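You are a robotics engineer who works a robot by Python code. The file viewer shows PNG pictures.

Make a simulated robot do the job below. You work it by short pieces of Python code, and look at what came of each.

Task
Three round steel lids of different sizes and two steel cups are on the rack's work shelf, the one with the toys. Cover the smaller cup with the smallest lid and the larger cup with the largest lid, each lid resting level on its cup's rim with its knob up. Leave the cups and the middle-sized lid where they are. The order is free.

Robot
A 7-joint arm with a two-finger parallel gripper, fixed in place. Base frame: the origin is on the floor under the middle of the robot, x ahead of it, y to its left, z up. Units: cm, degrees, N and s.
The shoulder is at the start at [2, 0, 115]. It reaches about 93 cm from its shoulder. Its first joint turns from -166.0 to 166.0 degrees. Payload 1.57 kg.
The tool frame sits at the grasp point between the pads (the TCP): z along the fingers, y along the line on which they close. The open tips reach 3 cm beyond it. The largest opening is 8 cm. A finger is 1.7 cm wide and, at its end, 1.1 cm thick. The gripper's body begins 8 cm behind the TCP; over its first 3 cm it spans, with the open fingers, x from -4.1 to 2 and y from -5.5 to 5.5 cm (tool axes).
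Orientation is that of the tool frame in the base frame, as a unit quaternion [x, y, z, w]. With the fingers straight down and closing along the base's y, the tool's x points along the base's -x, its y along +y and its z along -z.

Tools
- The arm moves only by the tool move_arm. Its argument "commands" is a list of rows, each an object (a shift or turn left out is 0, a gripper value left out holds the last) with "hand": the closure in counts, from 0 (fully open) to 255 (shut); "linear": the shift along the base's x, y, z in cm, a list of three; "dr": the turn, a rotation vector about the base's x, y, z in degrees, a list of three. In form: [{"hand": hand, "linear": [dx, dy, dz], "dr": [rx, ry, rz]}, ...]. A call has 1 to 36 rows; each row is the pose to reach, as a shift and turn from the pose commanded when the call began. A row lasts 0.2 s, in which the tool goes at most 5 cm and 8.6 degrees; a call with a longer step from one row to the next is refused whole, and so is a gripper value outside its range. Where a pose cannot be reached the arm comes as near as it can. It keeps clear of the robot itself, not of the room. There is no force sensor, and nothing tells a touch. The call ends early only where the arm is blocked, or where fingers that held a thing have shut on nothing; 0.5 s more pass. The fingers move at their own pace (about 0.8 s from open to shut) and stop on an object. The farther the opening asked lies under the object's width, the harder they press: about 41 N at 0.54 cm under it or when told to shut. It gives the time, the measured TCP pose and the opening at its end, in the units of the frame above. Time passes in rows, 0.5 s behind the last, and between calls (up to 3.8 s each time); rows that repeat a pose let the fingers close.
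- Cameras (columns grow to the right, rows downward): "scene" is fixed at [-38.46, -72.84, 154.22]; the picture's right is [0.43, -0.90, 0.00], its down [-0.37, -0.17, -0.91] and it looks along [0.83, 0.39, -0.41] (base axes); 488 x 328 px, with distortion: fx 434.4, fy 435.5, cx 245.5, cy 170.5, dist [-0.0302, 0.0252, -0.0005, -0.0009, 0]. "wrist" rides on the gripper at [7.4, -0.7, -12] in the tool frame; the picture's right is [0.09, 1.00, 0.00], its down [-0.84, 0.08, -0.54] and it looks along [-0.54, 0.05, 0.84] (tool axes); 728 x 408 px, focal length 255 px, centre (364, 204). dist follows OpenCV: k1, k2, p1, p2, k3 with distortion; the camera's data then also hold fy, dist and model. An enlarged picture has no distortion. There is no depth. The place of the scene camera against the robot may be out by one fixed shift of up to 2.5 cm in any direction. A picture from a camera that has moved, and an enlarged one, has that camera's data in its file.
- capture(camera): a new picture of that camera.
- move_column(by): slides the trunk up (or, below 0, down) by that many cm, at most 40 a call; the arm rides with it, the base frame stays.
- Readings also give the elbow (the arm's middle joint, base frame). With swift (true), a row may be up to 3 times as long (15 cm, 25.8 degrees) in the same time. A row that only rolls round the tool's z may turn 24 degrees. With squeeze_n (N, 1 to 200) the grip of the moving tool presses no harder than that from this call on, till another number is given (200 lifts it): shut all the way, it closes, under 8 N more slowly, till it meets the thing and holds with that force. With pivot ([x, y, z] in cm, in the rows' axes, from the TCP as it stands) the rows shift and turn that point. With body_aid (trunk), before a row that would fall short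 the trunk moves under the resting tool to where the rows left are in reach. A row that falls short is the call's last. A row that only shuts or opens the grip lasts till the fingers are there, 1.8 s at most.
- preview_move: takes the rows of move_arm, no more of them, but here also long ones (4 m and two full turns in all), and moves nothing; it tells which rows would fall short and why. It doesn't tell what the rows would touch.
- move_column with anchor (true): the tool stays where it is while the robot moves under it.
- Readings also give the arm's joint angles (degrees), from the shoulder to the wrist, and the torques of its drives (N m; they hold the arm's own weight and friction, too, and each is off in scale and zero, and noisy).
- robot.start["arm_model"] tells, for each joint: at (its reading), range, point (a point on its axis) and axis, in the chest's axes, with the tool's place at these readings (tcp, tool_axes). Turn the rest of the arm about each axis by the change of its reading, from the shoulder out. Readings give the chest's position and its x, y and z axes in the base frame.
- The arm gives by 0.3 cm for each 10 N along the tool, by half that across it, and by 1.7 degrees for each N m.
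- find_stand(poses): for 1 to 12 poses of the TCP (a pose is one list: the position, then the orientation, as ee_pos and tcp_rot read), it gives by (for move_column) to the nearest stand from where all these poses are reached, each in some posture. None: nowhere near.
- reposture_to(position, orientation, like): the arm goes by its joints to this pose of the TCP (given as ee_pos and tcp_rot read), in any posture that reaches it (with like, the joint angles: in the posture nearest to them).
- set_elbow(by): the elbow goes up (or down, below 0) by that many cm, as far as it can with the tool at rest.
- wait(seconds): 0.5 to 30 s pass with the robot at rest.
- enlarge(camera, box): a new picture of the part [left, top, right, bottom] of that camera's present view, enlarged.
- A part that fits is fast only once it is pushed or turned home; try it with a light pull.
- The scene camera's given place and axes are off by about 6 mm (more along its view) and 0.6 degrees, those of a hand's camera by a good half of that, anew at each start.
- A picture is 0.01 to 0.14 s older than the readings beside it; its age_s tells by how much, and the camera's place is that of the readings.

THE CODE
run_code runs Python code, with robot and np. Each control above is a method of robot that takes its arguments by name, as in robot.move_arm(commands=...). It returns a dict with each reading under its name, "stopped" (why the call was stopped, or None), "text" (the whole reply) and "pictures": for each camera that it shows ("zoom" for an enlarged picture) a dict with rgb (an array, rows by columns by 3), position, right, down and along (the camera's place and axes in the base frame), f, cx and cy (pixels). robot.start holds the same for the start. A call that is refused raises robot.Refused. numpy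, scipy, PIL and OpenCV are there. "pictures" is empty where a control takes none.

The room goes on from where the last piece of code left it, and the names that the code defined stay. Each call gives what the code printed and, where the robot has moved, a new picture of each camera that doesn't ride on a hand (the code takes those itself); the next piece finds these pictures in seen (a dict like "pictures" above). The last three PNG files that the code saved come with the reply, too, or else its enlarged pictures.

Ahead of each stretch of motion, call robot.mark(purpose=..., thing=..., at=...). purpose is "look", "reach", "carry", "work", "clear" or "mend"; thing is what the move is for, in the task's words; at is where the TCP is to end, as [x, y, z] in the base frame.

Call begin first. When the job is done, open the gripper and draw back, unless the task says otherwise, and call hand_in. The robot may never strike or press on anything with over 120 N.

Request:
begin()

```text
The code runs in /workdir/runs/start0.
time: 0.0
ee_pos: [44.97, -6.62, 114.85]
tcp_rot: [0.0, 1.0, 0.0, 0.001]
opening: 8.01
joint angles: [11.8, 13.1, 3.5, 103.1, -0.9, 63.8, -7.9]
joint torques: [0.17, -11.0, 1.2, -6.24, 0.04, 0.02, -0.04]
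elbow: [13.26, -1.86, 149.28]
trunk travel left (down, up): [-33.0, 15.0]
chest position: [-0.03, -0.06, 115.08]
chest axes: [[1.0, 0.0, 0.0], [0.0, 1.0, 0.0], [0.0, 0.0, 1.0]]
at 0 s; pictures: scene
```

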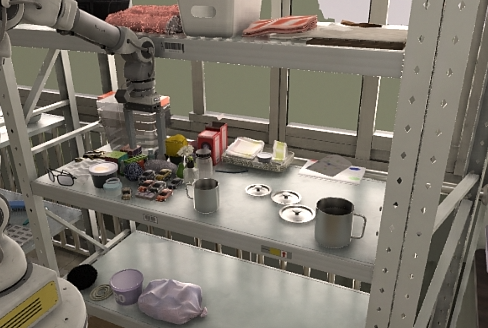

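```python
from PIL import Image
import cv2
print(robot.start.keys())
print(robot.start['arm_model'])
def save(p,name,scale=1):
    im=Image.fromarray(p['rgb'])
    if scale!=1: im=im.resize((int(im.width*scale),int(im.height*scale)),Image.LANCZOS)
    im.save(name)
def info(p): return {k:v for k,v in p.items() if k!='rgb'}
s0=robot.capture(camera='scene')['pictures']['scene']; print(info(s0))
w0=robot.capture(camera='wrist')['pictures']['wrist']; print(info(w0))
z0=robot.enlarge(camera='scene',box=[175,150,385,270])['pictures']['zoom']; print(info(z0),z0['rgb'].shape)
save(s0,'s0.png',3);save(w0,'w0.png',2);save(z0,'z0.png')
```

```text
dict_keys(['stopped', 'text', 'time', 'ee_pos', 'tcp_rot', 'opening', 'joint angles', 'joint torques', 'elbow', 'trunk travel left (down, up)', 'chest position', 'chest axes', 'pictures', 'arm_model'])
{'at': [11.75, 13.08, 3.53, 103.13, -0.89, 63.81, -7.92], 'range': [[-164.0, 164.0], [-84.0, 118.0], [-147.0, 147.0], [2.0, 147.0], [-164.0, 164.0], [-115.0, 115.0], [-172.0, 172.0]], 'point': [[2.0, 0.0, -14.0], [2.0, 0.0, 0.0], [4.39, -0.5, 10.52], [13.27, -2.13, 34.29], [24.43, -3.74, 32.56], [44.98, -6.59, 22.36], [44.98, -6.59, 15.36]], 'axis': [[0.0, 0.0, -1.0], [0.2037, 0.979, 0.0], [0.2216, -0.0461, 0.9741], [0.1445, 0.9894, 0.0139], [0.8888, -0.1236, -0.4413], [0.1377, 0.9905, -0.0001], [0.0, -0.0001, -1.0]], 'slides': [False, False, False, False, False, False, False], 'tcp': [44.98, -6.59, -0.14], 'tool_axes': [[-1.0, -0.0001, 0.0], [-0.0001, 1.0, -0.0001], [0.0, -0.0001, -1.0]]}
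{'position': array([-38.46, -72.84, 154.22]), 'right': array([ 0.4263, -0.9046,  0.    ]), 'down': array([-0.3692, -0.174 , -0.9129]), 'along': array([ 0.8258,  0.3892, -0.4082]), 'f': 434.4, 'cx': 245.5, 'cy': 170.5, 'fy': 435.5, 'dist': array([-0.0302,  0.0252, -0.0005, -0.0009,  0.    ]), 'model': 'radial', 'age_s': 0.086}
{'position': array([ 37.67,  -7.22, 126.88]), 'right': array([-9.270e-02,  9.956e-01,  7.000e-04]), 'down': array([0.8371, 0.0776, 0.5415]), 'along': array([ 0.5391,  0.0507, -0.8407]), 'f': 254.7, 'cx': 364.0, 'cy': 204.0, 'age_s': 0.094}
{'position': array([-38.46, -72.84, 154.22]), 'right': array([ 0.4263, -0.9046,  0.    ]), 'down': array([-0.3692, -0.174 , -0.9129]), 'along': array([ 0.8258,  0.3892, -0.4082]), 'f': 1005.4, 'cx': 163.3, 'cy': 72.0, 'age_s': 0.086} (327, 488, 3)
at 0 s; pictures: s0.png, w0.png, z0.png
```

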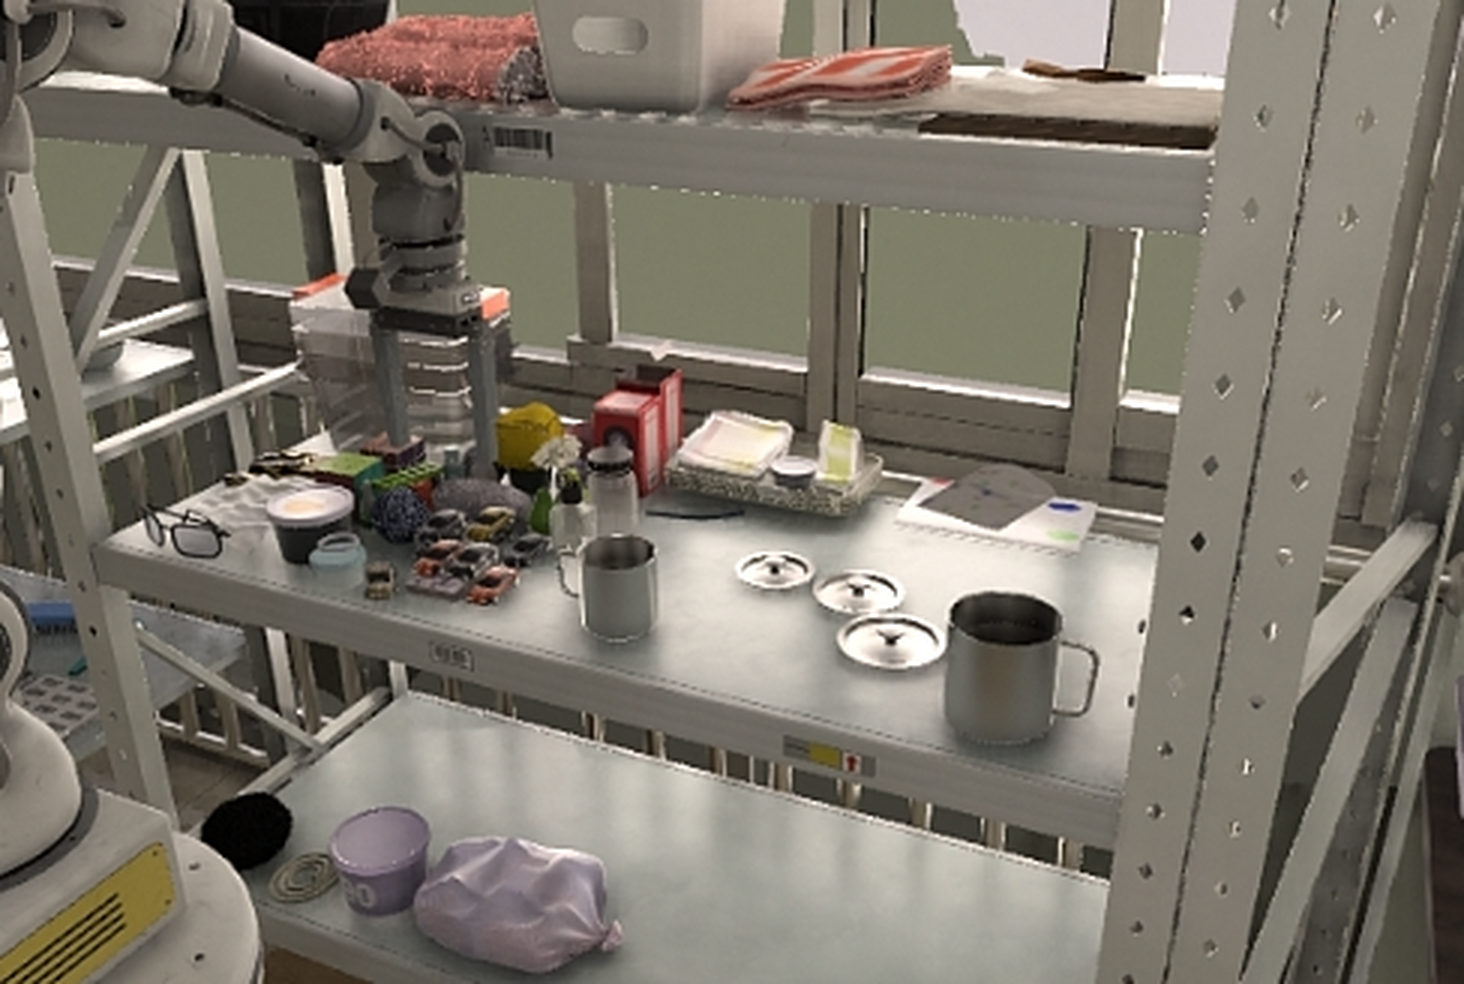

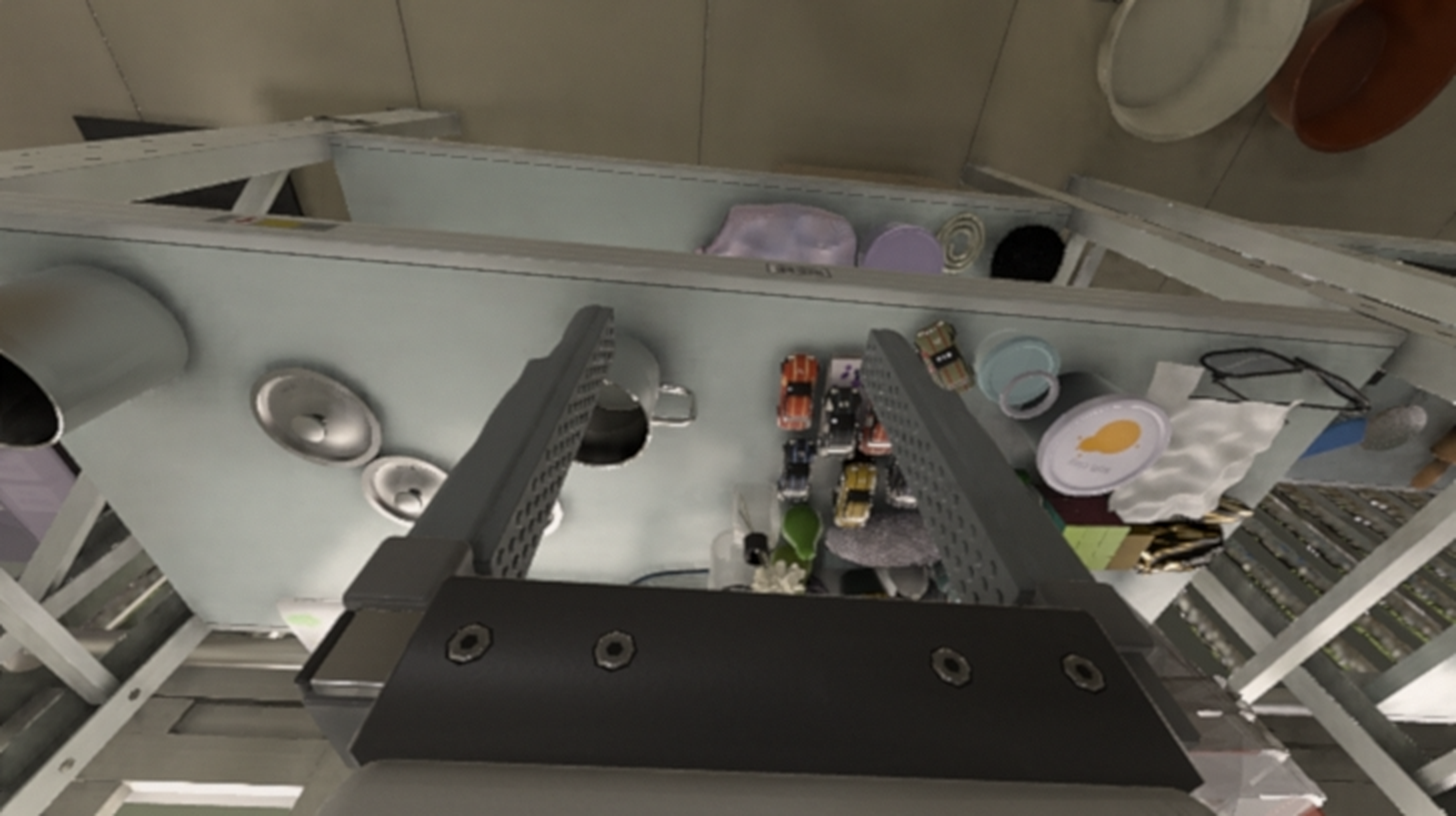

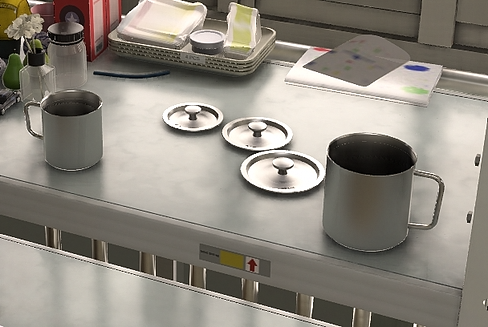

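```python
def zoom(cam,box):
    return robot.enlarge(camera=cam,box=box)['pictures']['zoom']
zl=zoom('scene',[240,176,321,230]); zs=zoom('scene',[166,168,247,222]); zb=zoom('scene',[300,194,381,250])
for n,p in [('zl',zl),('zs',zs),('zb',zb)]:
    save(p,n+'.png',3); print(info(p),p['rgb'].shape)
```

```text
{'position': array([-38.46, -72.84, 154.22]), 'right': array([ 0.4263, -0.9046,  0.    ]), 'down': array([-0.3692, -0.174 , -0.9129]), 'along': array([ 0.8258,  0.3892, -0.4082]), 'f': 2611.2, 'cx': 32.9, 'cy': -31.6, 'age_s': 0.086} (327, 488, 3)
{'position': array([-38.46, -72.84, 154.22]), 'right': array([ 0.4263, -0.9046,  0.    ]), 'down': array([-0.3692, -0.174 , -0.9129]), 'along': array([ 0.8258,  0.3892, -0.4082]), 'f': 2613.8, 'cx': 478.8, 'cy': 16.5, 'age_s': 0.086} (327, 488, 3)
{'position': array([-38.46, -72.84, 154.22]), 'right': array([ 0.4263, -0.9046,  0.    ]), 'down': array([-0.3692, -0.174 , -0.9129]), 'along': array([ 0.8258,  0.3892, -0.4082]), 'f': 2532.1, 'cx': -311.8, 'cy': -137.0, 'age_s': 0.086} (327, 488, 3)
at 0 s; pictures: zl.png, zs.png, zb.png
```

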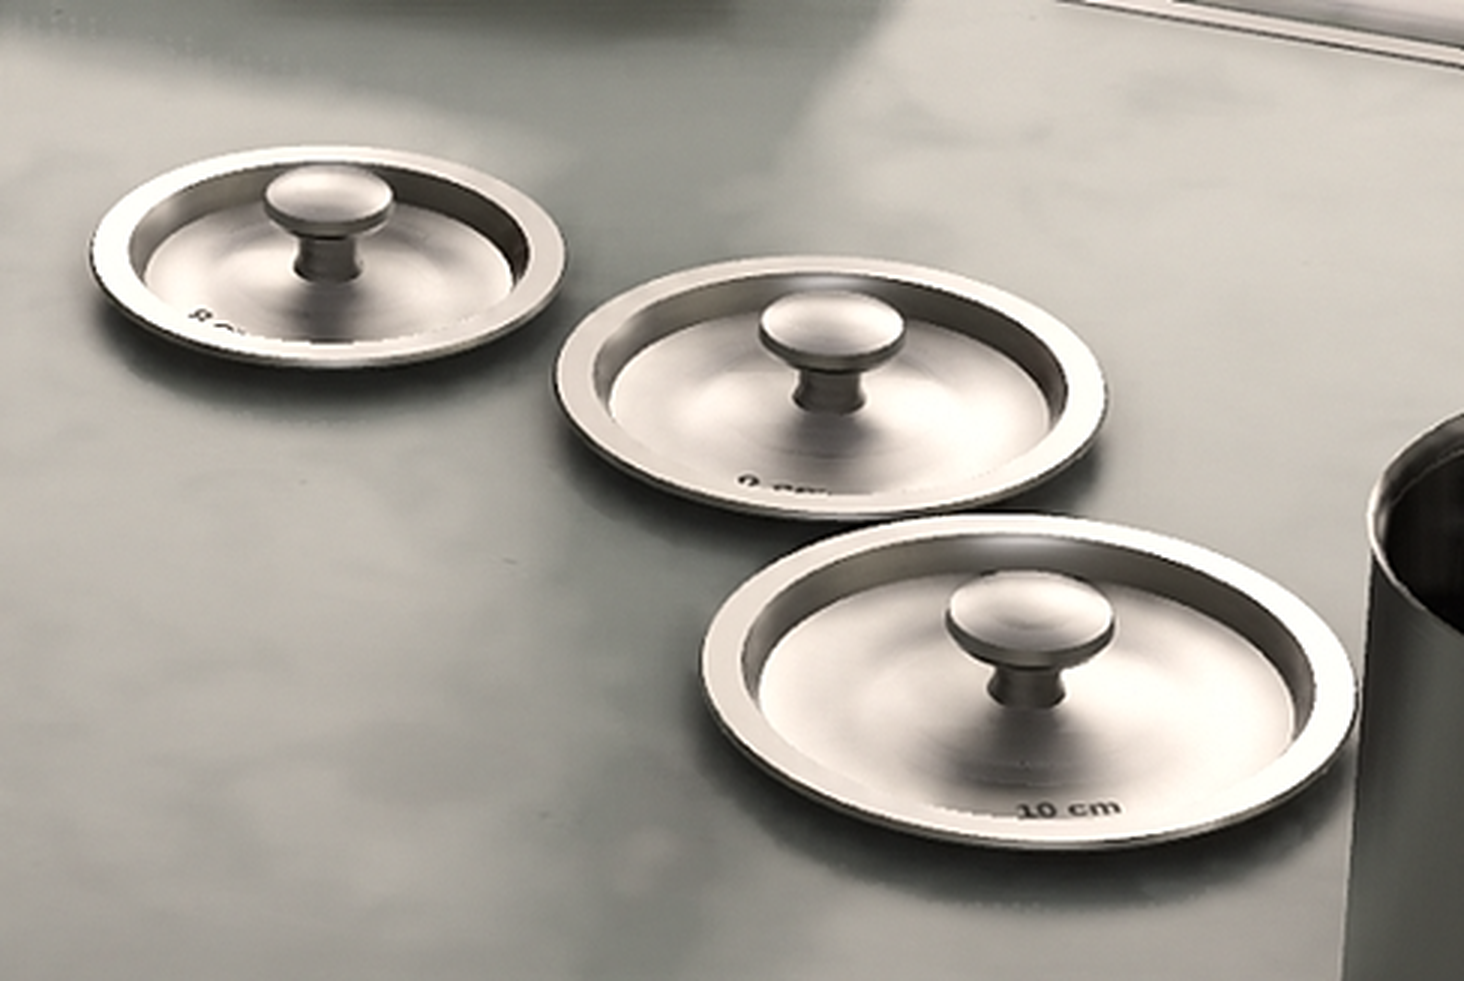

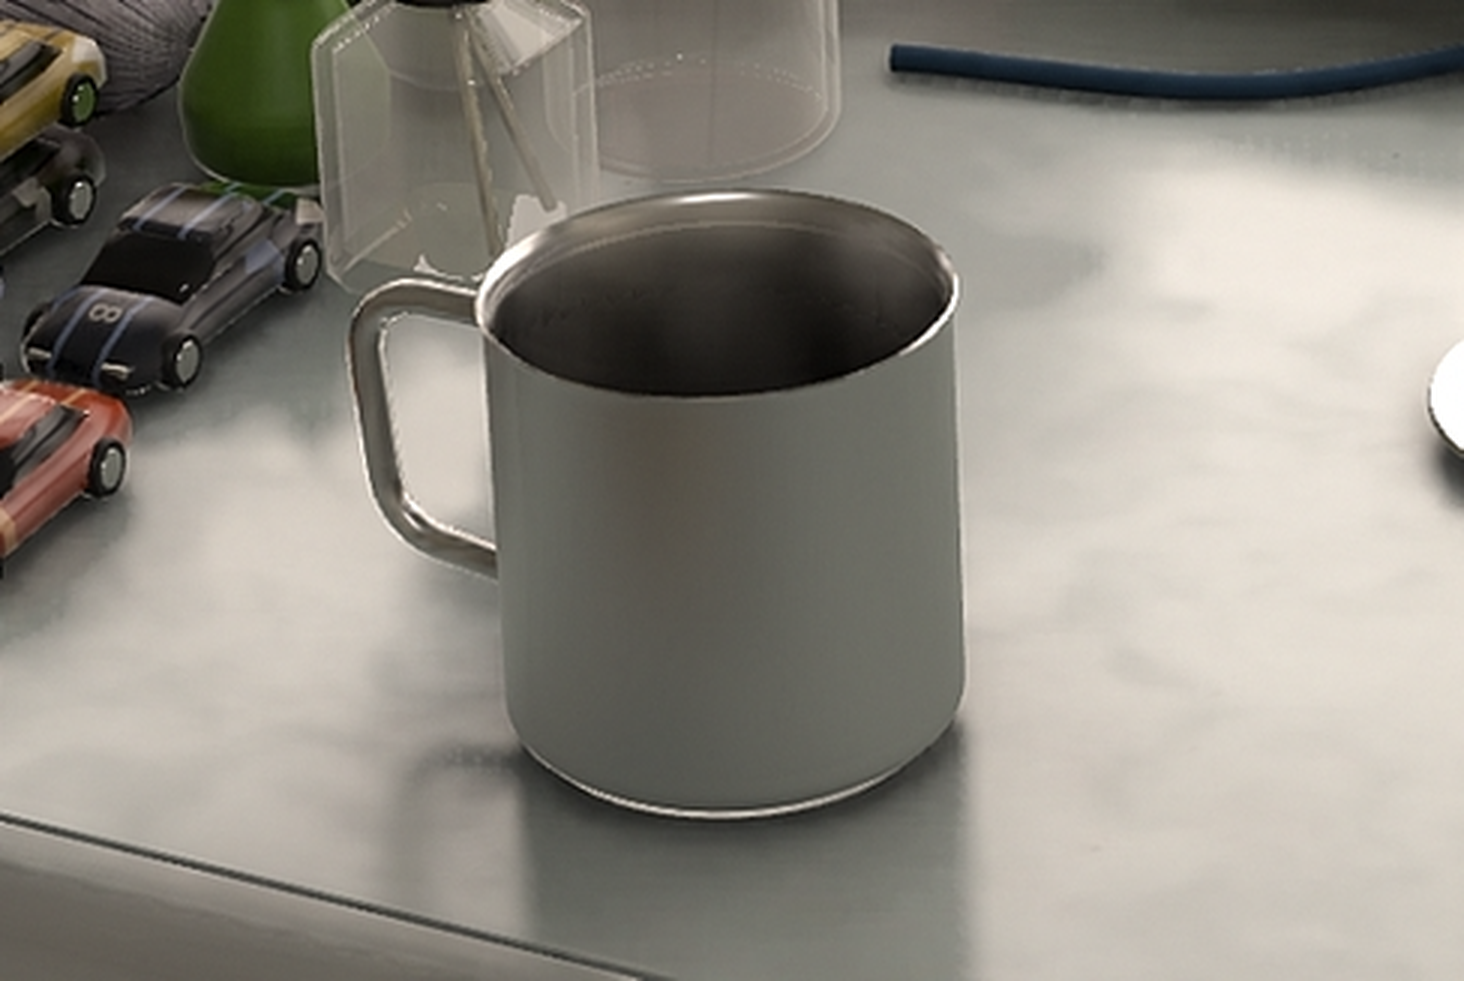

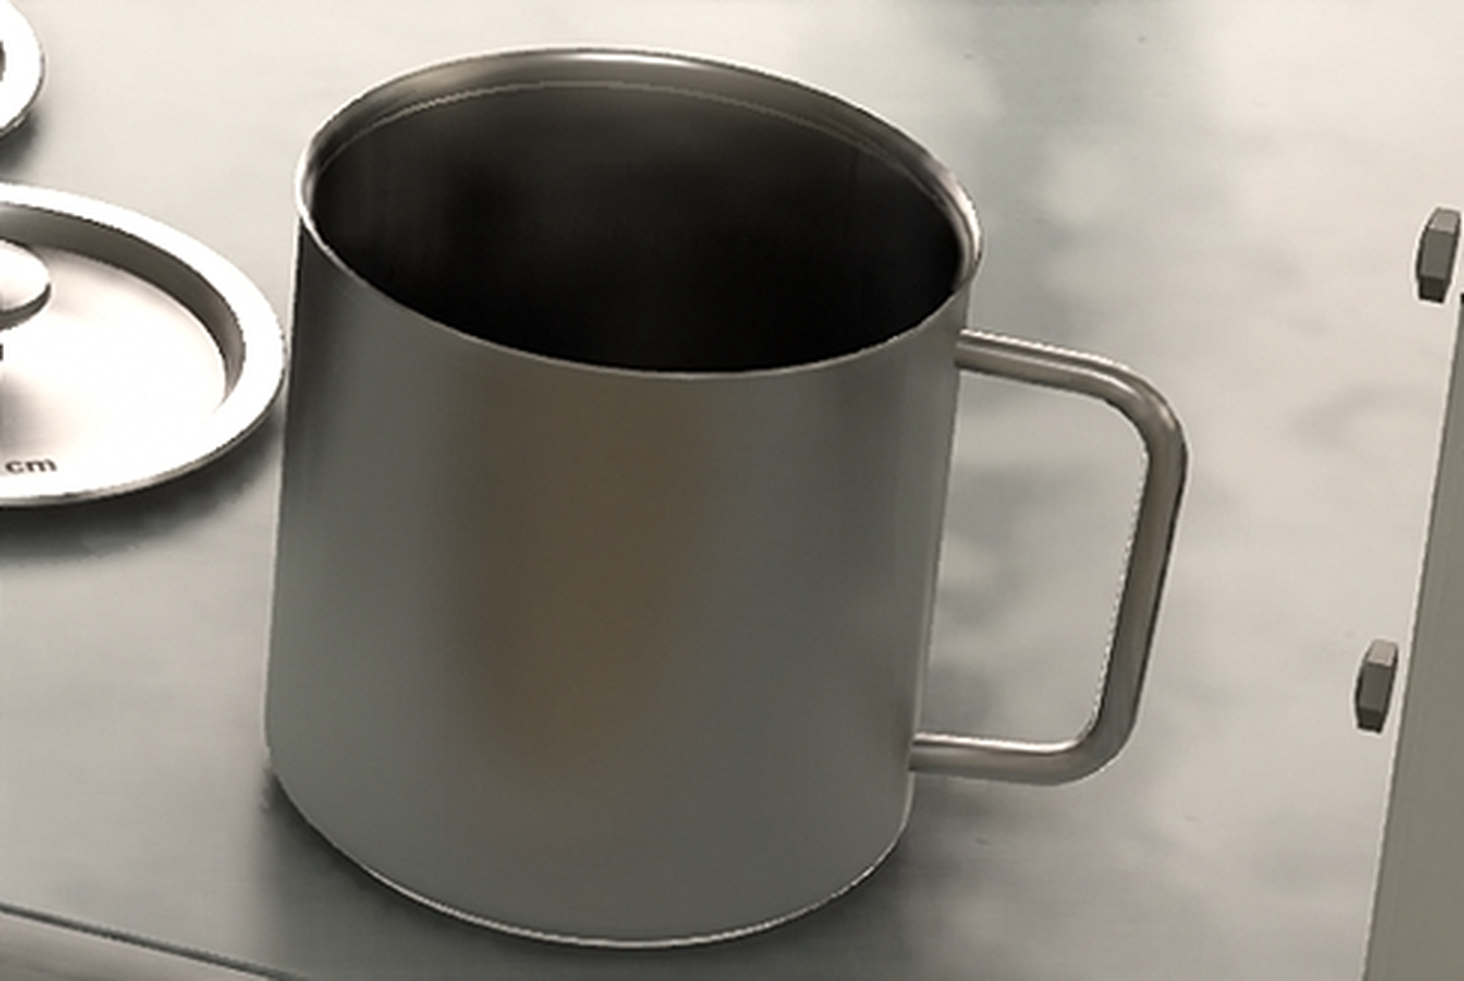

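```python
wl=zoom('wrist',[110,175,270,270]); ws=zoom('wrist',[240,155,400,245]); wb=zoom('wrist',[0,120,190,230])
for n,p in [('wl',wl),('ws',ws),('wb',wb)]:
    save(p,n+'.png',2); print(info(p),p['rgb'].shape)
```

```text
{'position': array([ 37.67,  -7.22, 126.88]), 'right': array([-9.270e-02,  9.956e-01,  7.000e-04]), 'down': array([0.8371, 0.0776, 0.5415]), 'along': array([ 0.5391,  0.0507, -0.8407]), 'f': 1093.8, 'cx': 1111.3, 'cy': 124.5, 'age_s': 0.094} (408, 728, 3)
{'position': array([ 37.67,  -7.22, 126.88]), 'right': array([-9.270e-02,  9.956e-01,  7.000e-04]), 'down': array([0.8371, 0.0776, 0.5415]), 'along': array([ 0.5391,  0.0507, -0.8407]), 'f': 1154.6, 'cx': 563.5, 'cy': 222.1, 'age_s': 0.094} (408, 728, 3)
{'position': array([ 37.67,  -7.22, 126.88]), 'right': array([-9.270e-02,  9.956e-01,  7.000e-04]), 'down': array([0.8371, 0.0776, 0.5415]), 'along': array([ 0.5391,  0.0507, -0.8407]), 'f': 944.7, 'cx': 1350.1, 'cy': 311.6, 'age_s': 0.094} (408, 728, 3)
at 0 s; pictures: wl.png, ws.png, wb.png
```

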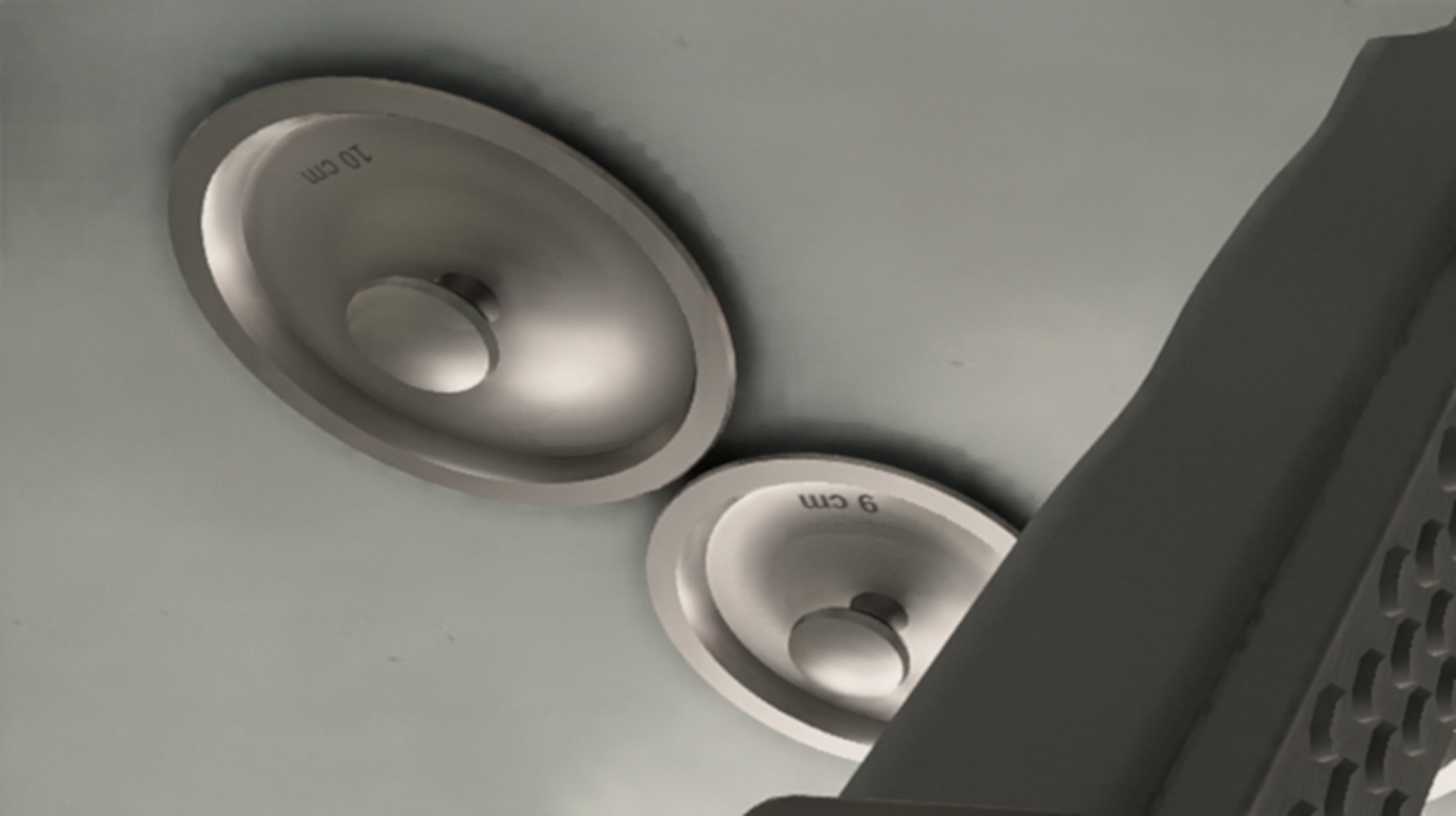

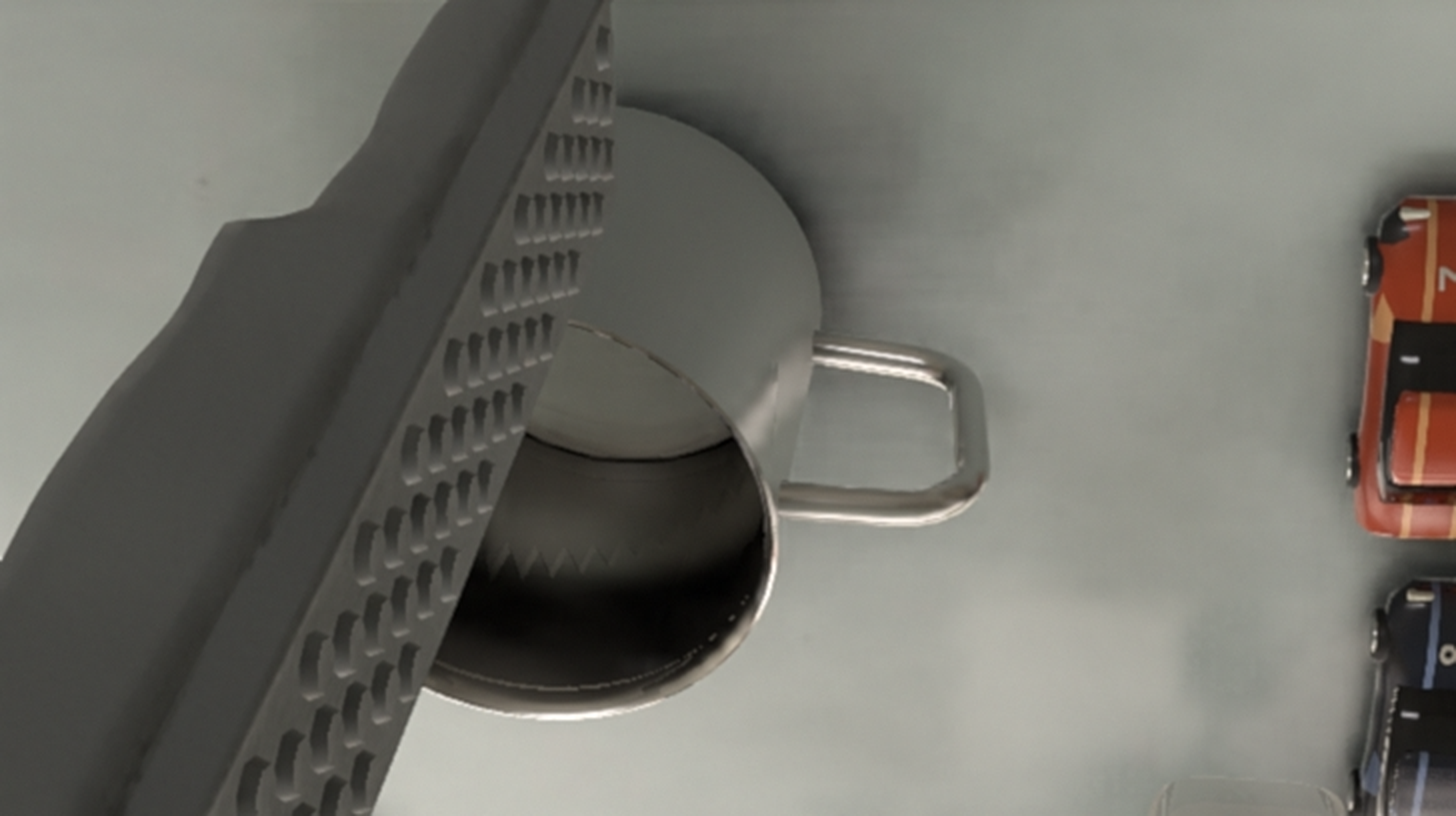

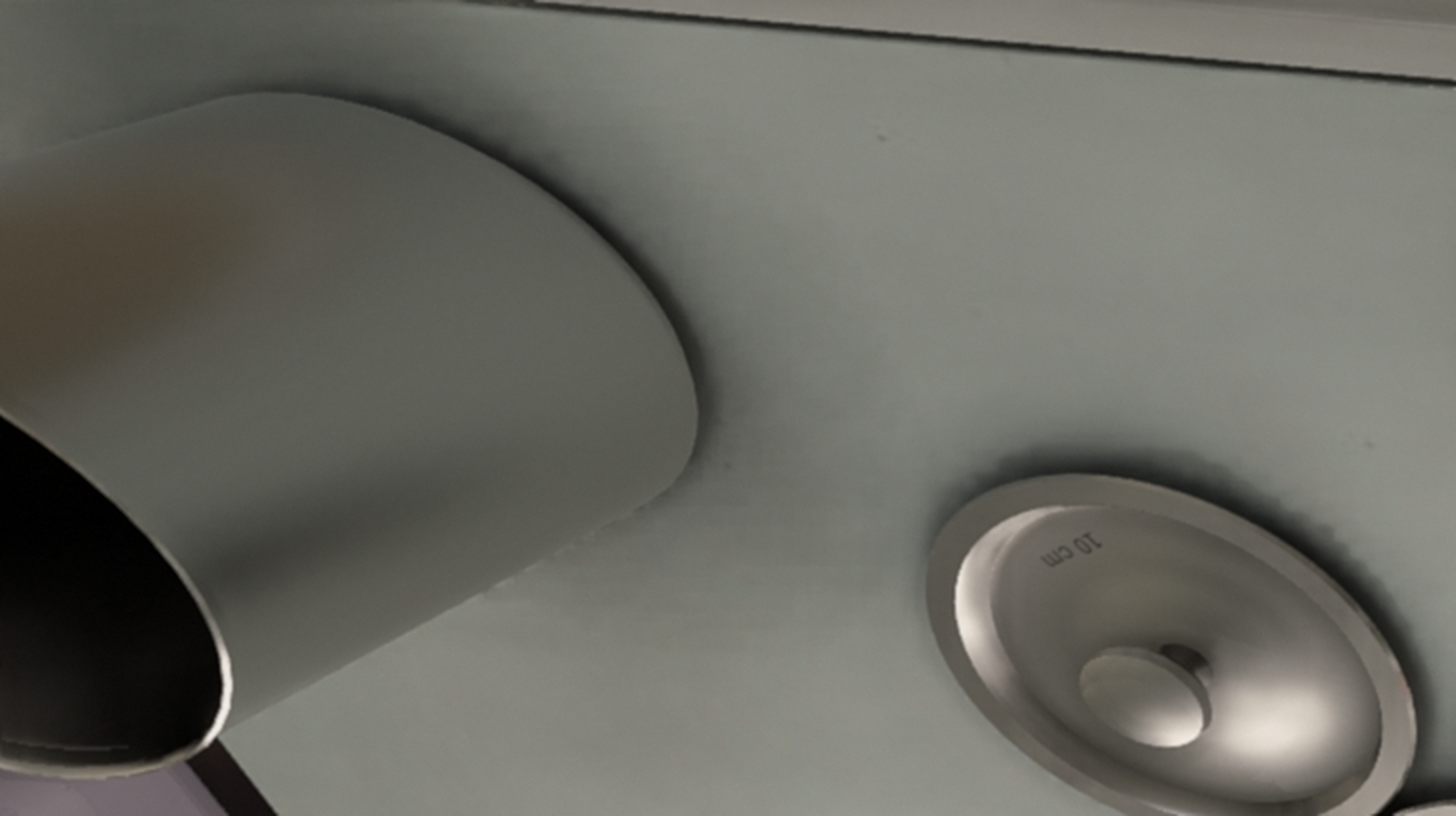

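```python
from scipy.optimize import least_squares
from scipy.spatial.transform import Rotation as Rot
def ray(p,u,v,s=1):
    u=(u+0.5)/s-0.5; v=(v+0.5)/s-0.5
    if 'dist' in p and p['dist'] is not None:
        K=np.array([[p['f'],0,p['cx']],[0,p['fy'],p['cy']],[0,0,1]])
        x,y=cv2.undistortPoints(np.array([[[u,v]]],float),K,np.array(p['dist']))[0,0]
    else: x=(u-p['cx'])/p['f']; y=(v-p['cy'])/p['f']
    d=p['along']+x*p['right']+y*p['down']
    return np.array(p['position']),d/np.linalg.norm(d)
def onz(p,u,v,z,s=1):
    o,d=ray(p,u,v,s); return o+d*(z-o[2])/d[2]
def proj(p,P,s=1):
    P=np.atleast_2d(P)-p['position']; z=P@p['along']; x=P@p['right']/z; y=P@p['down']/z
    fy=p['f']
    if 'dist' in p:
        k1,k2,p1,p2,k3=p['dist']; r2=x*x+y*y; g=1+k1*r2+k2*r2*r2
        x,y=x*g+2*p1*x*y+p2*(r2+2*x*x), y*g+p1*(r2+2*y*y)+2*p2*x*y; fy=p['fy']
    return (np.c_[p['cx']+p['f']*x,p['cy']+fy*y]+0.5)*s-0.5
def tri(*rs):
    A=np.zeros((3,3));b=np.zeros(3)
    for o,d in rs:
        M=np.eye(3)-np.outer(d,d);A+=M;b+=M@o
    P=np.linalg.solve(A,b)
    return P.round(2),[round(float(np.linalg.norm(np.cross(P-o,d))),2) for o,d in rs]
print('L knob',tri(ray(zl,1031,611,3),ray(wl,418,337,2)))
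print('M knob',tri(ray(zl,833,324,3),ray(wl,846,655,2)))
print('10cm',tri(ray(zl,1068,808,3),ray(wl,337,166,2)))
print('speck',tri(ray(zl,511,561,3),ray(wl,956,363,2)))
print('speck2',tri(ray(zl,545,814,3),ray(wl,682,42,2)))
def circ(P):
    P=np.array(P)[:,:2];A=np.c_[2*P,np.ones(len(P))];s=np.linalg.lstsq(A,(P**2).sum(1),rcond=None)[0]
    r=np.sqrt(s[2]+s[0]**2+s[1]**2); return s[:2].round(2),round(2*r,2),round(np.std(np.linalg.norm(P-s[:2],axis=1)),3)
obs={'Ls':(zl,3,[(699,668),(1000,513),(1358,700),(1050,843),(780,562),(1250,568),(800,785),(1260,803)]),
'Lw':(wl,2,[(168,215),(340,77),(736,372),(570,505),(560,142),(300,388)]),
'Ms':(zl,3,[(552,380),(820,256),(1109,395),(840,515)]),
'Ss':(zl,3,[(89,253),(325,145),(568,256),(330,362)]),
'cs':(zs,3,[(476,303),(730,189),(962,285),(710,402)]),
'cw':(ws,2,[(570,320),(700,390),(778,540),(720,665),(570,720),(425,688)]),
'Cs':(zb,3,[(296,190),(600,45),(984,240),(690,379),(450,332),(850,104)]),
'Cw':(wb,2,[(0,408),(150,530),(232,680),(200,752),(80,779),(0,772)])}
for k,(p,s,pts) in obs.items():
    for z in ([87,89,91] if k[0] in 'LMS' else [95,97,99,101]):
        print(k,z,circ([onz(p,u,v,z,s) for u,v in pts]))
```

```text
L knob (array([ 65.33, -39.71,  93.05]), [0.76, 0.76])
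M knob (array([ 73.01, -33.53,  93.15]), [0.81, 0.81])
10cm (array([ 62.59, -41.34,  91.4 ]), [0.71, 0.71])
speck (array([ 66.15, -30.53,  91.48]), [0.69, 0.69])
speck2 (array([ 59.19, -33.99,  91.37]), [0.64, 0.64])
Ls 87 (array([ 75.08, -37.02]), np.float64(11.32), np.float64(0.057))
Ls 89 (array([ 71.7 , -38.09]), np.float64(10.98), np.float64(0.055))
Ls 91 (array([ 68.32, -39.15]), np.float64(10.65), np.float64(0.053))
Lw 87 (array([ 68.17, -43.23]), np.float64(11.21), np.float64(0.172))
Lw 89 (array([ 66.64, -41.42]), np.float64(10.65), np.float64(0.163))
Lw 91 (array([ 65.11, -39.61]), np.float64(10.08), np.float64(0.155))
Ms 87 (array([ 83.8 , -30.16]), np.float64(10.31), np.float64(0.018))
Ms 89 (array([ 80.16, -31.43]), np.float64(10.0), np.float64(0.017))
Ms 91 (array([ 76.53, -32.7 ]), np.float64(9.7), np.float64(0.017))
Ss 87 (array([ 84.79, -19.59]), np.float64(9.21), np.float64(0.024))
Ss 89 (array([ 81.13, -21.17]), np.float64(8.94), np.float64(0.023))
Ss 91 (array([ 77.46, -22.76]), np.float64(8.66), np.float64(0.023))
cs 95 (array([66.77, -9.51]), np.float64(8.41), np.float64(0.017))
cs 97 (array([ 63.21, -11.65]), np.float64(8.13), np.float64(0.017))
cs 99 (array([ 59.66, -13.79]), np.float64(7.85), np.float64(0.016))
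cs 101 (array([ 56.11, -15.93]), np.float64(7.56), np.float64(0.016))
cw 95 (array([ 60.68, -15.16]), np.float64(8.33), np.float64(0.014))
cw 97 (array([ 59.24, -14.67]), np.float64(7.81), np.float64(0.014))
cw 99 (array([ 57.79, -14.17]), np.float64(7.28), np.float64(0.013))
cw 101 (array([ 56.35, -13.67]), np.float64(6.76), np.float64(0.012))
Cs 95 (array([ 70.12, -49.74]), np.float64(11.04), np.float64(0.063))
Cs 97 (array([ 66.45, -50.52]), np.float64(10.67), np.float64(0.061))
Cs 99 (array([ 62.78, -51.3 ]), np.float64(10.3), np.float64(0.059))
Cs 101 (array([ 59.12, -52.08]), np.float64(9.93), np.float64(0.057))
Cw 95 (array([ 61.47, -60.48]), np.float64(11.43), np.float64(0.026))
Cw 97 (array([ 59.97, -57.14]), np.float64(10.71), np.float64(0.024))
Cw 99 (array([ 58.48, -53.8 ]), np.float64(9.99), np.float64(0.023))
Cw 101 (array([ 56.99, -50.46]), np.float64(9.28), np.float64(0.021))
at 0 s; pictures: none, as the robot has not moved
```

```python
def onx(p,u,v,x,s=1):
    o,d=ray(p,u,v,s); return (o+d*(x-o[0])/d[0]).round(1)
print('front edge seam wrist',[onz(w0,u,v,88.5,2).round(1) for u,v in [(0,229),(700,287),(1390,345)]])
print('front edge seam scene',[onz(s0,u,v,90,3).round(1) for u,v in [(105,545),(600,661),(1115,792)]])
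for x in (48,50,52):
    print(x,'upper beam bottom',onx(s0,1205,232,x,3),onx(s0,600,183,x,3),'top',onx(s0,1210,150,x,3),onx(s0,600,120,x,3),'post',onx(s0,1205,232,x,3),onx(s0,1120,792,x,3))
zg=zoom('scene',[95,95,195,165]); save(zg,'zg.png',3)
zg2=zoom('scene',[0,0,250,168]); save(zg2,'zg2.png',3)
wf=zoom('wrist',[260,130,480,254]); save(wf,'wf.png',2)
for dy in (-4,4):
  for dz in (0,-3): print(dy,dz,proj(zg,[44.97,-6.62+dy,114.85+dz],3),proj(wf,[44.97,-6.62+dy,114.85+dz],2))
```

```text
front edge seam wrist [array([ 51.7, -59.3,  88.5]), array([51.3, -8.2, 88.5]), array([51. , 49.2, 88.5])]
front edge seam scene [array([52.2, 50.2, 90. ]), array([ 54.2, -14.5,  90. ]), array([ 54. , -63.4,  90. ])]
48 upper beam bottom [ 48.  -64.6 137. ] [ 48.  -20.5 136.7] top [ 48.  -64.3 142. ] [ 48.  -20.8 141.3] post [ 48.  -64.6 137. ] [ 48.  -64.4  94.3]
50 upper beam bottom [ 50.  -64.5 136.6] [ 50.  -19.3 136.2] top [ 50.  -64.1 141.7] [ 50.  -19.6 141. ] post [ 50.  -64.5 136.6] [ 50.  -64.2  92.9]
52 upper beam bottom [ 52.  -64.3 136.2] [ 52.  -18.1 135.8] top [ 52.  -63.9 141.4] [ 52.  -18.4 140.7] post [ 52.  -64.3 136.2] [ 52.  -64.   91.5]
-4 0 [[989.1136178  742.86192925]] [[197.51188092 406.91011068]]
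-4 -3 [[1001.93867503  897.53626812]] [[272.90257911 253.27626579]]
4 0 [[628.48093384 676.12889786]] [[1146.12803175  482.04858545]]
4 -3 [[644.84451463 827.28079765]] [[1077.32509953  320.8457063 ]]
at 0 s; pictures: zg.png, zg2.png, wf.png
```

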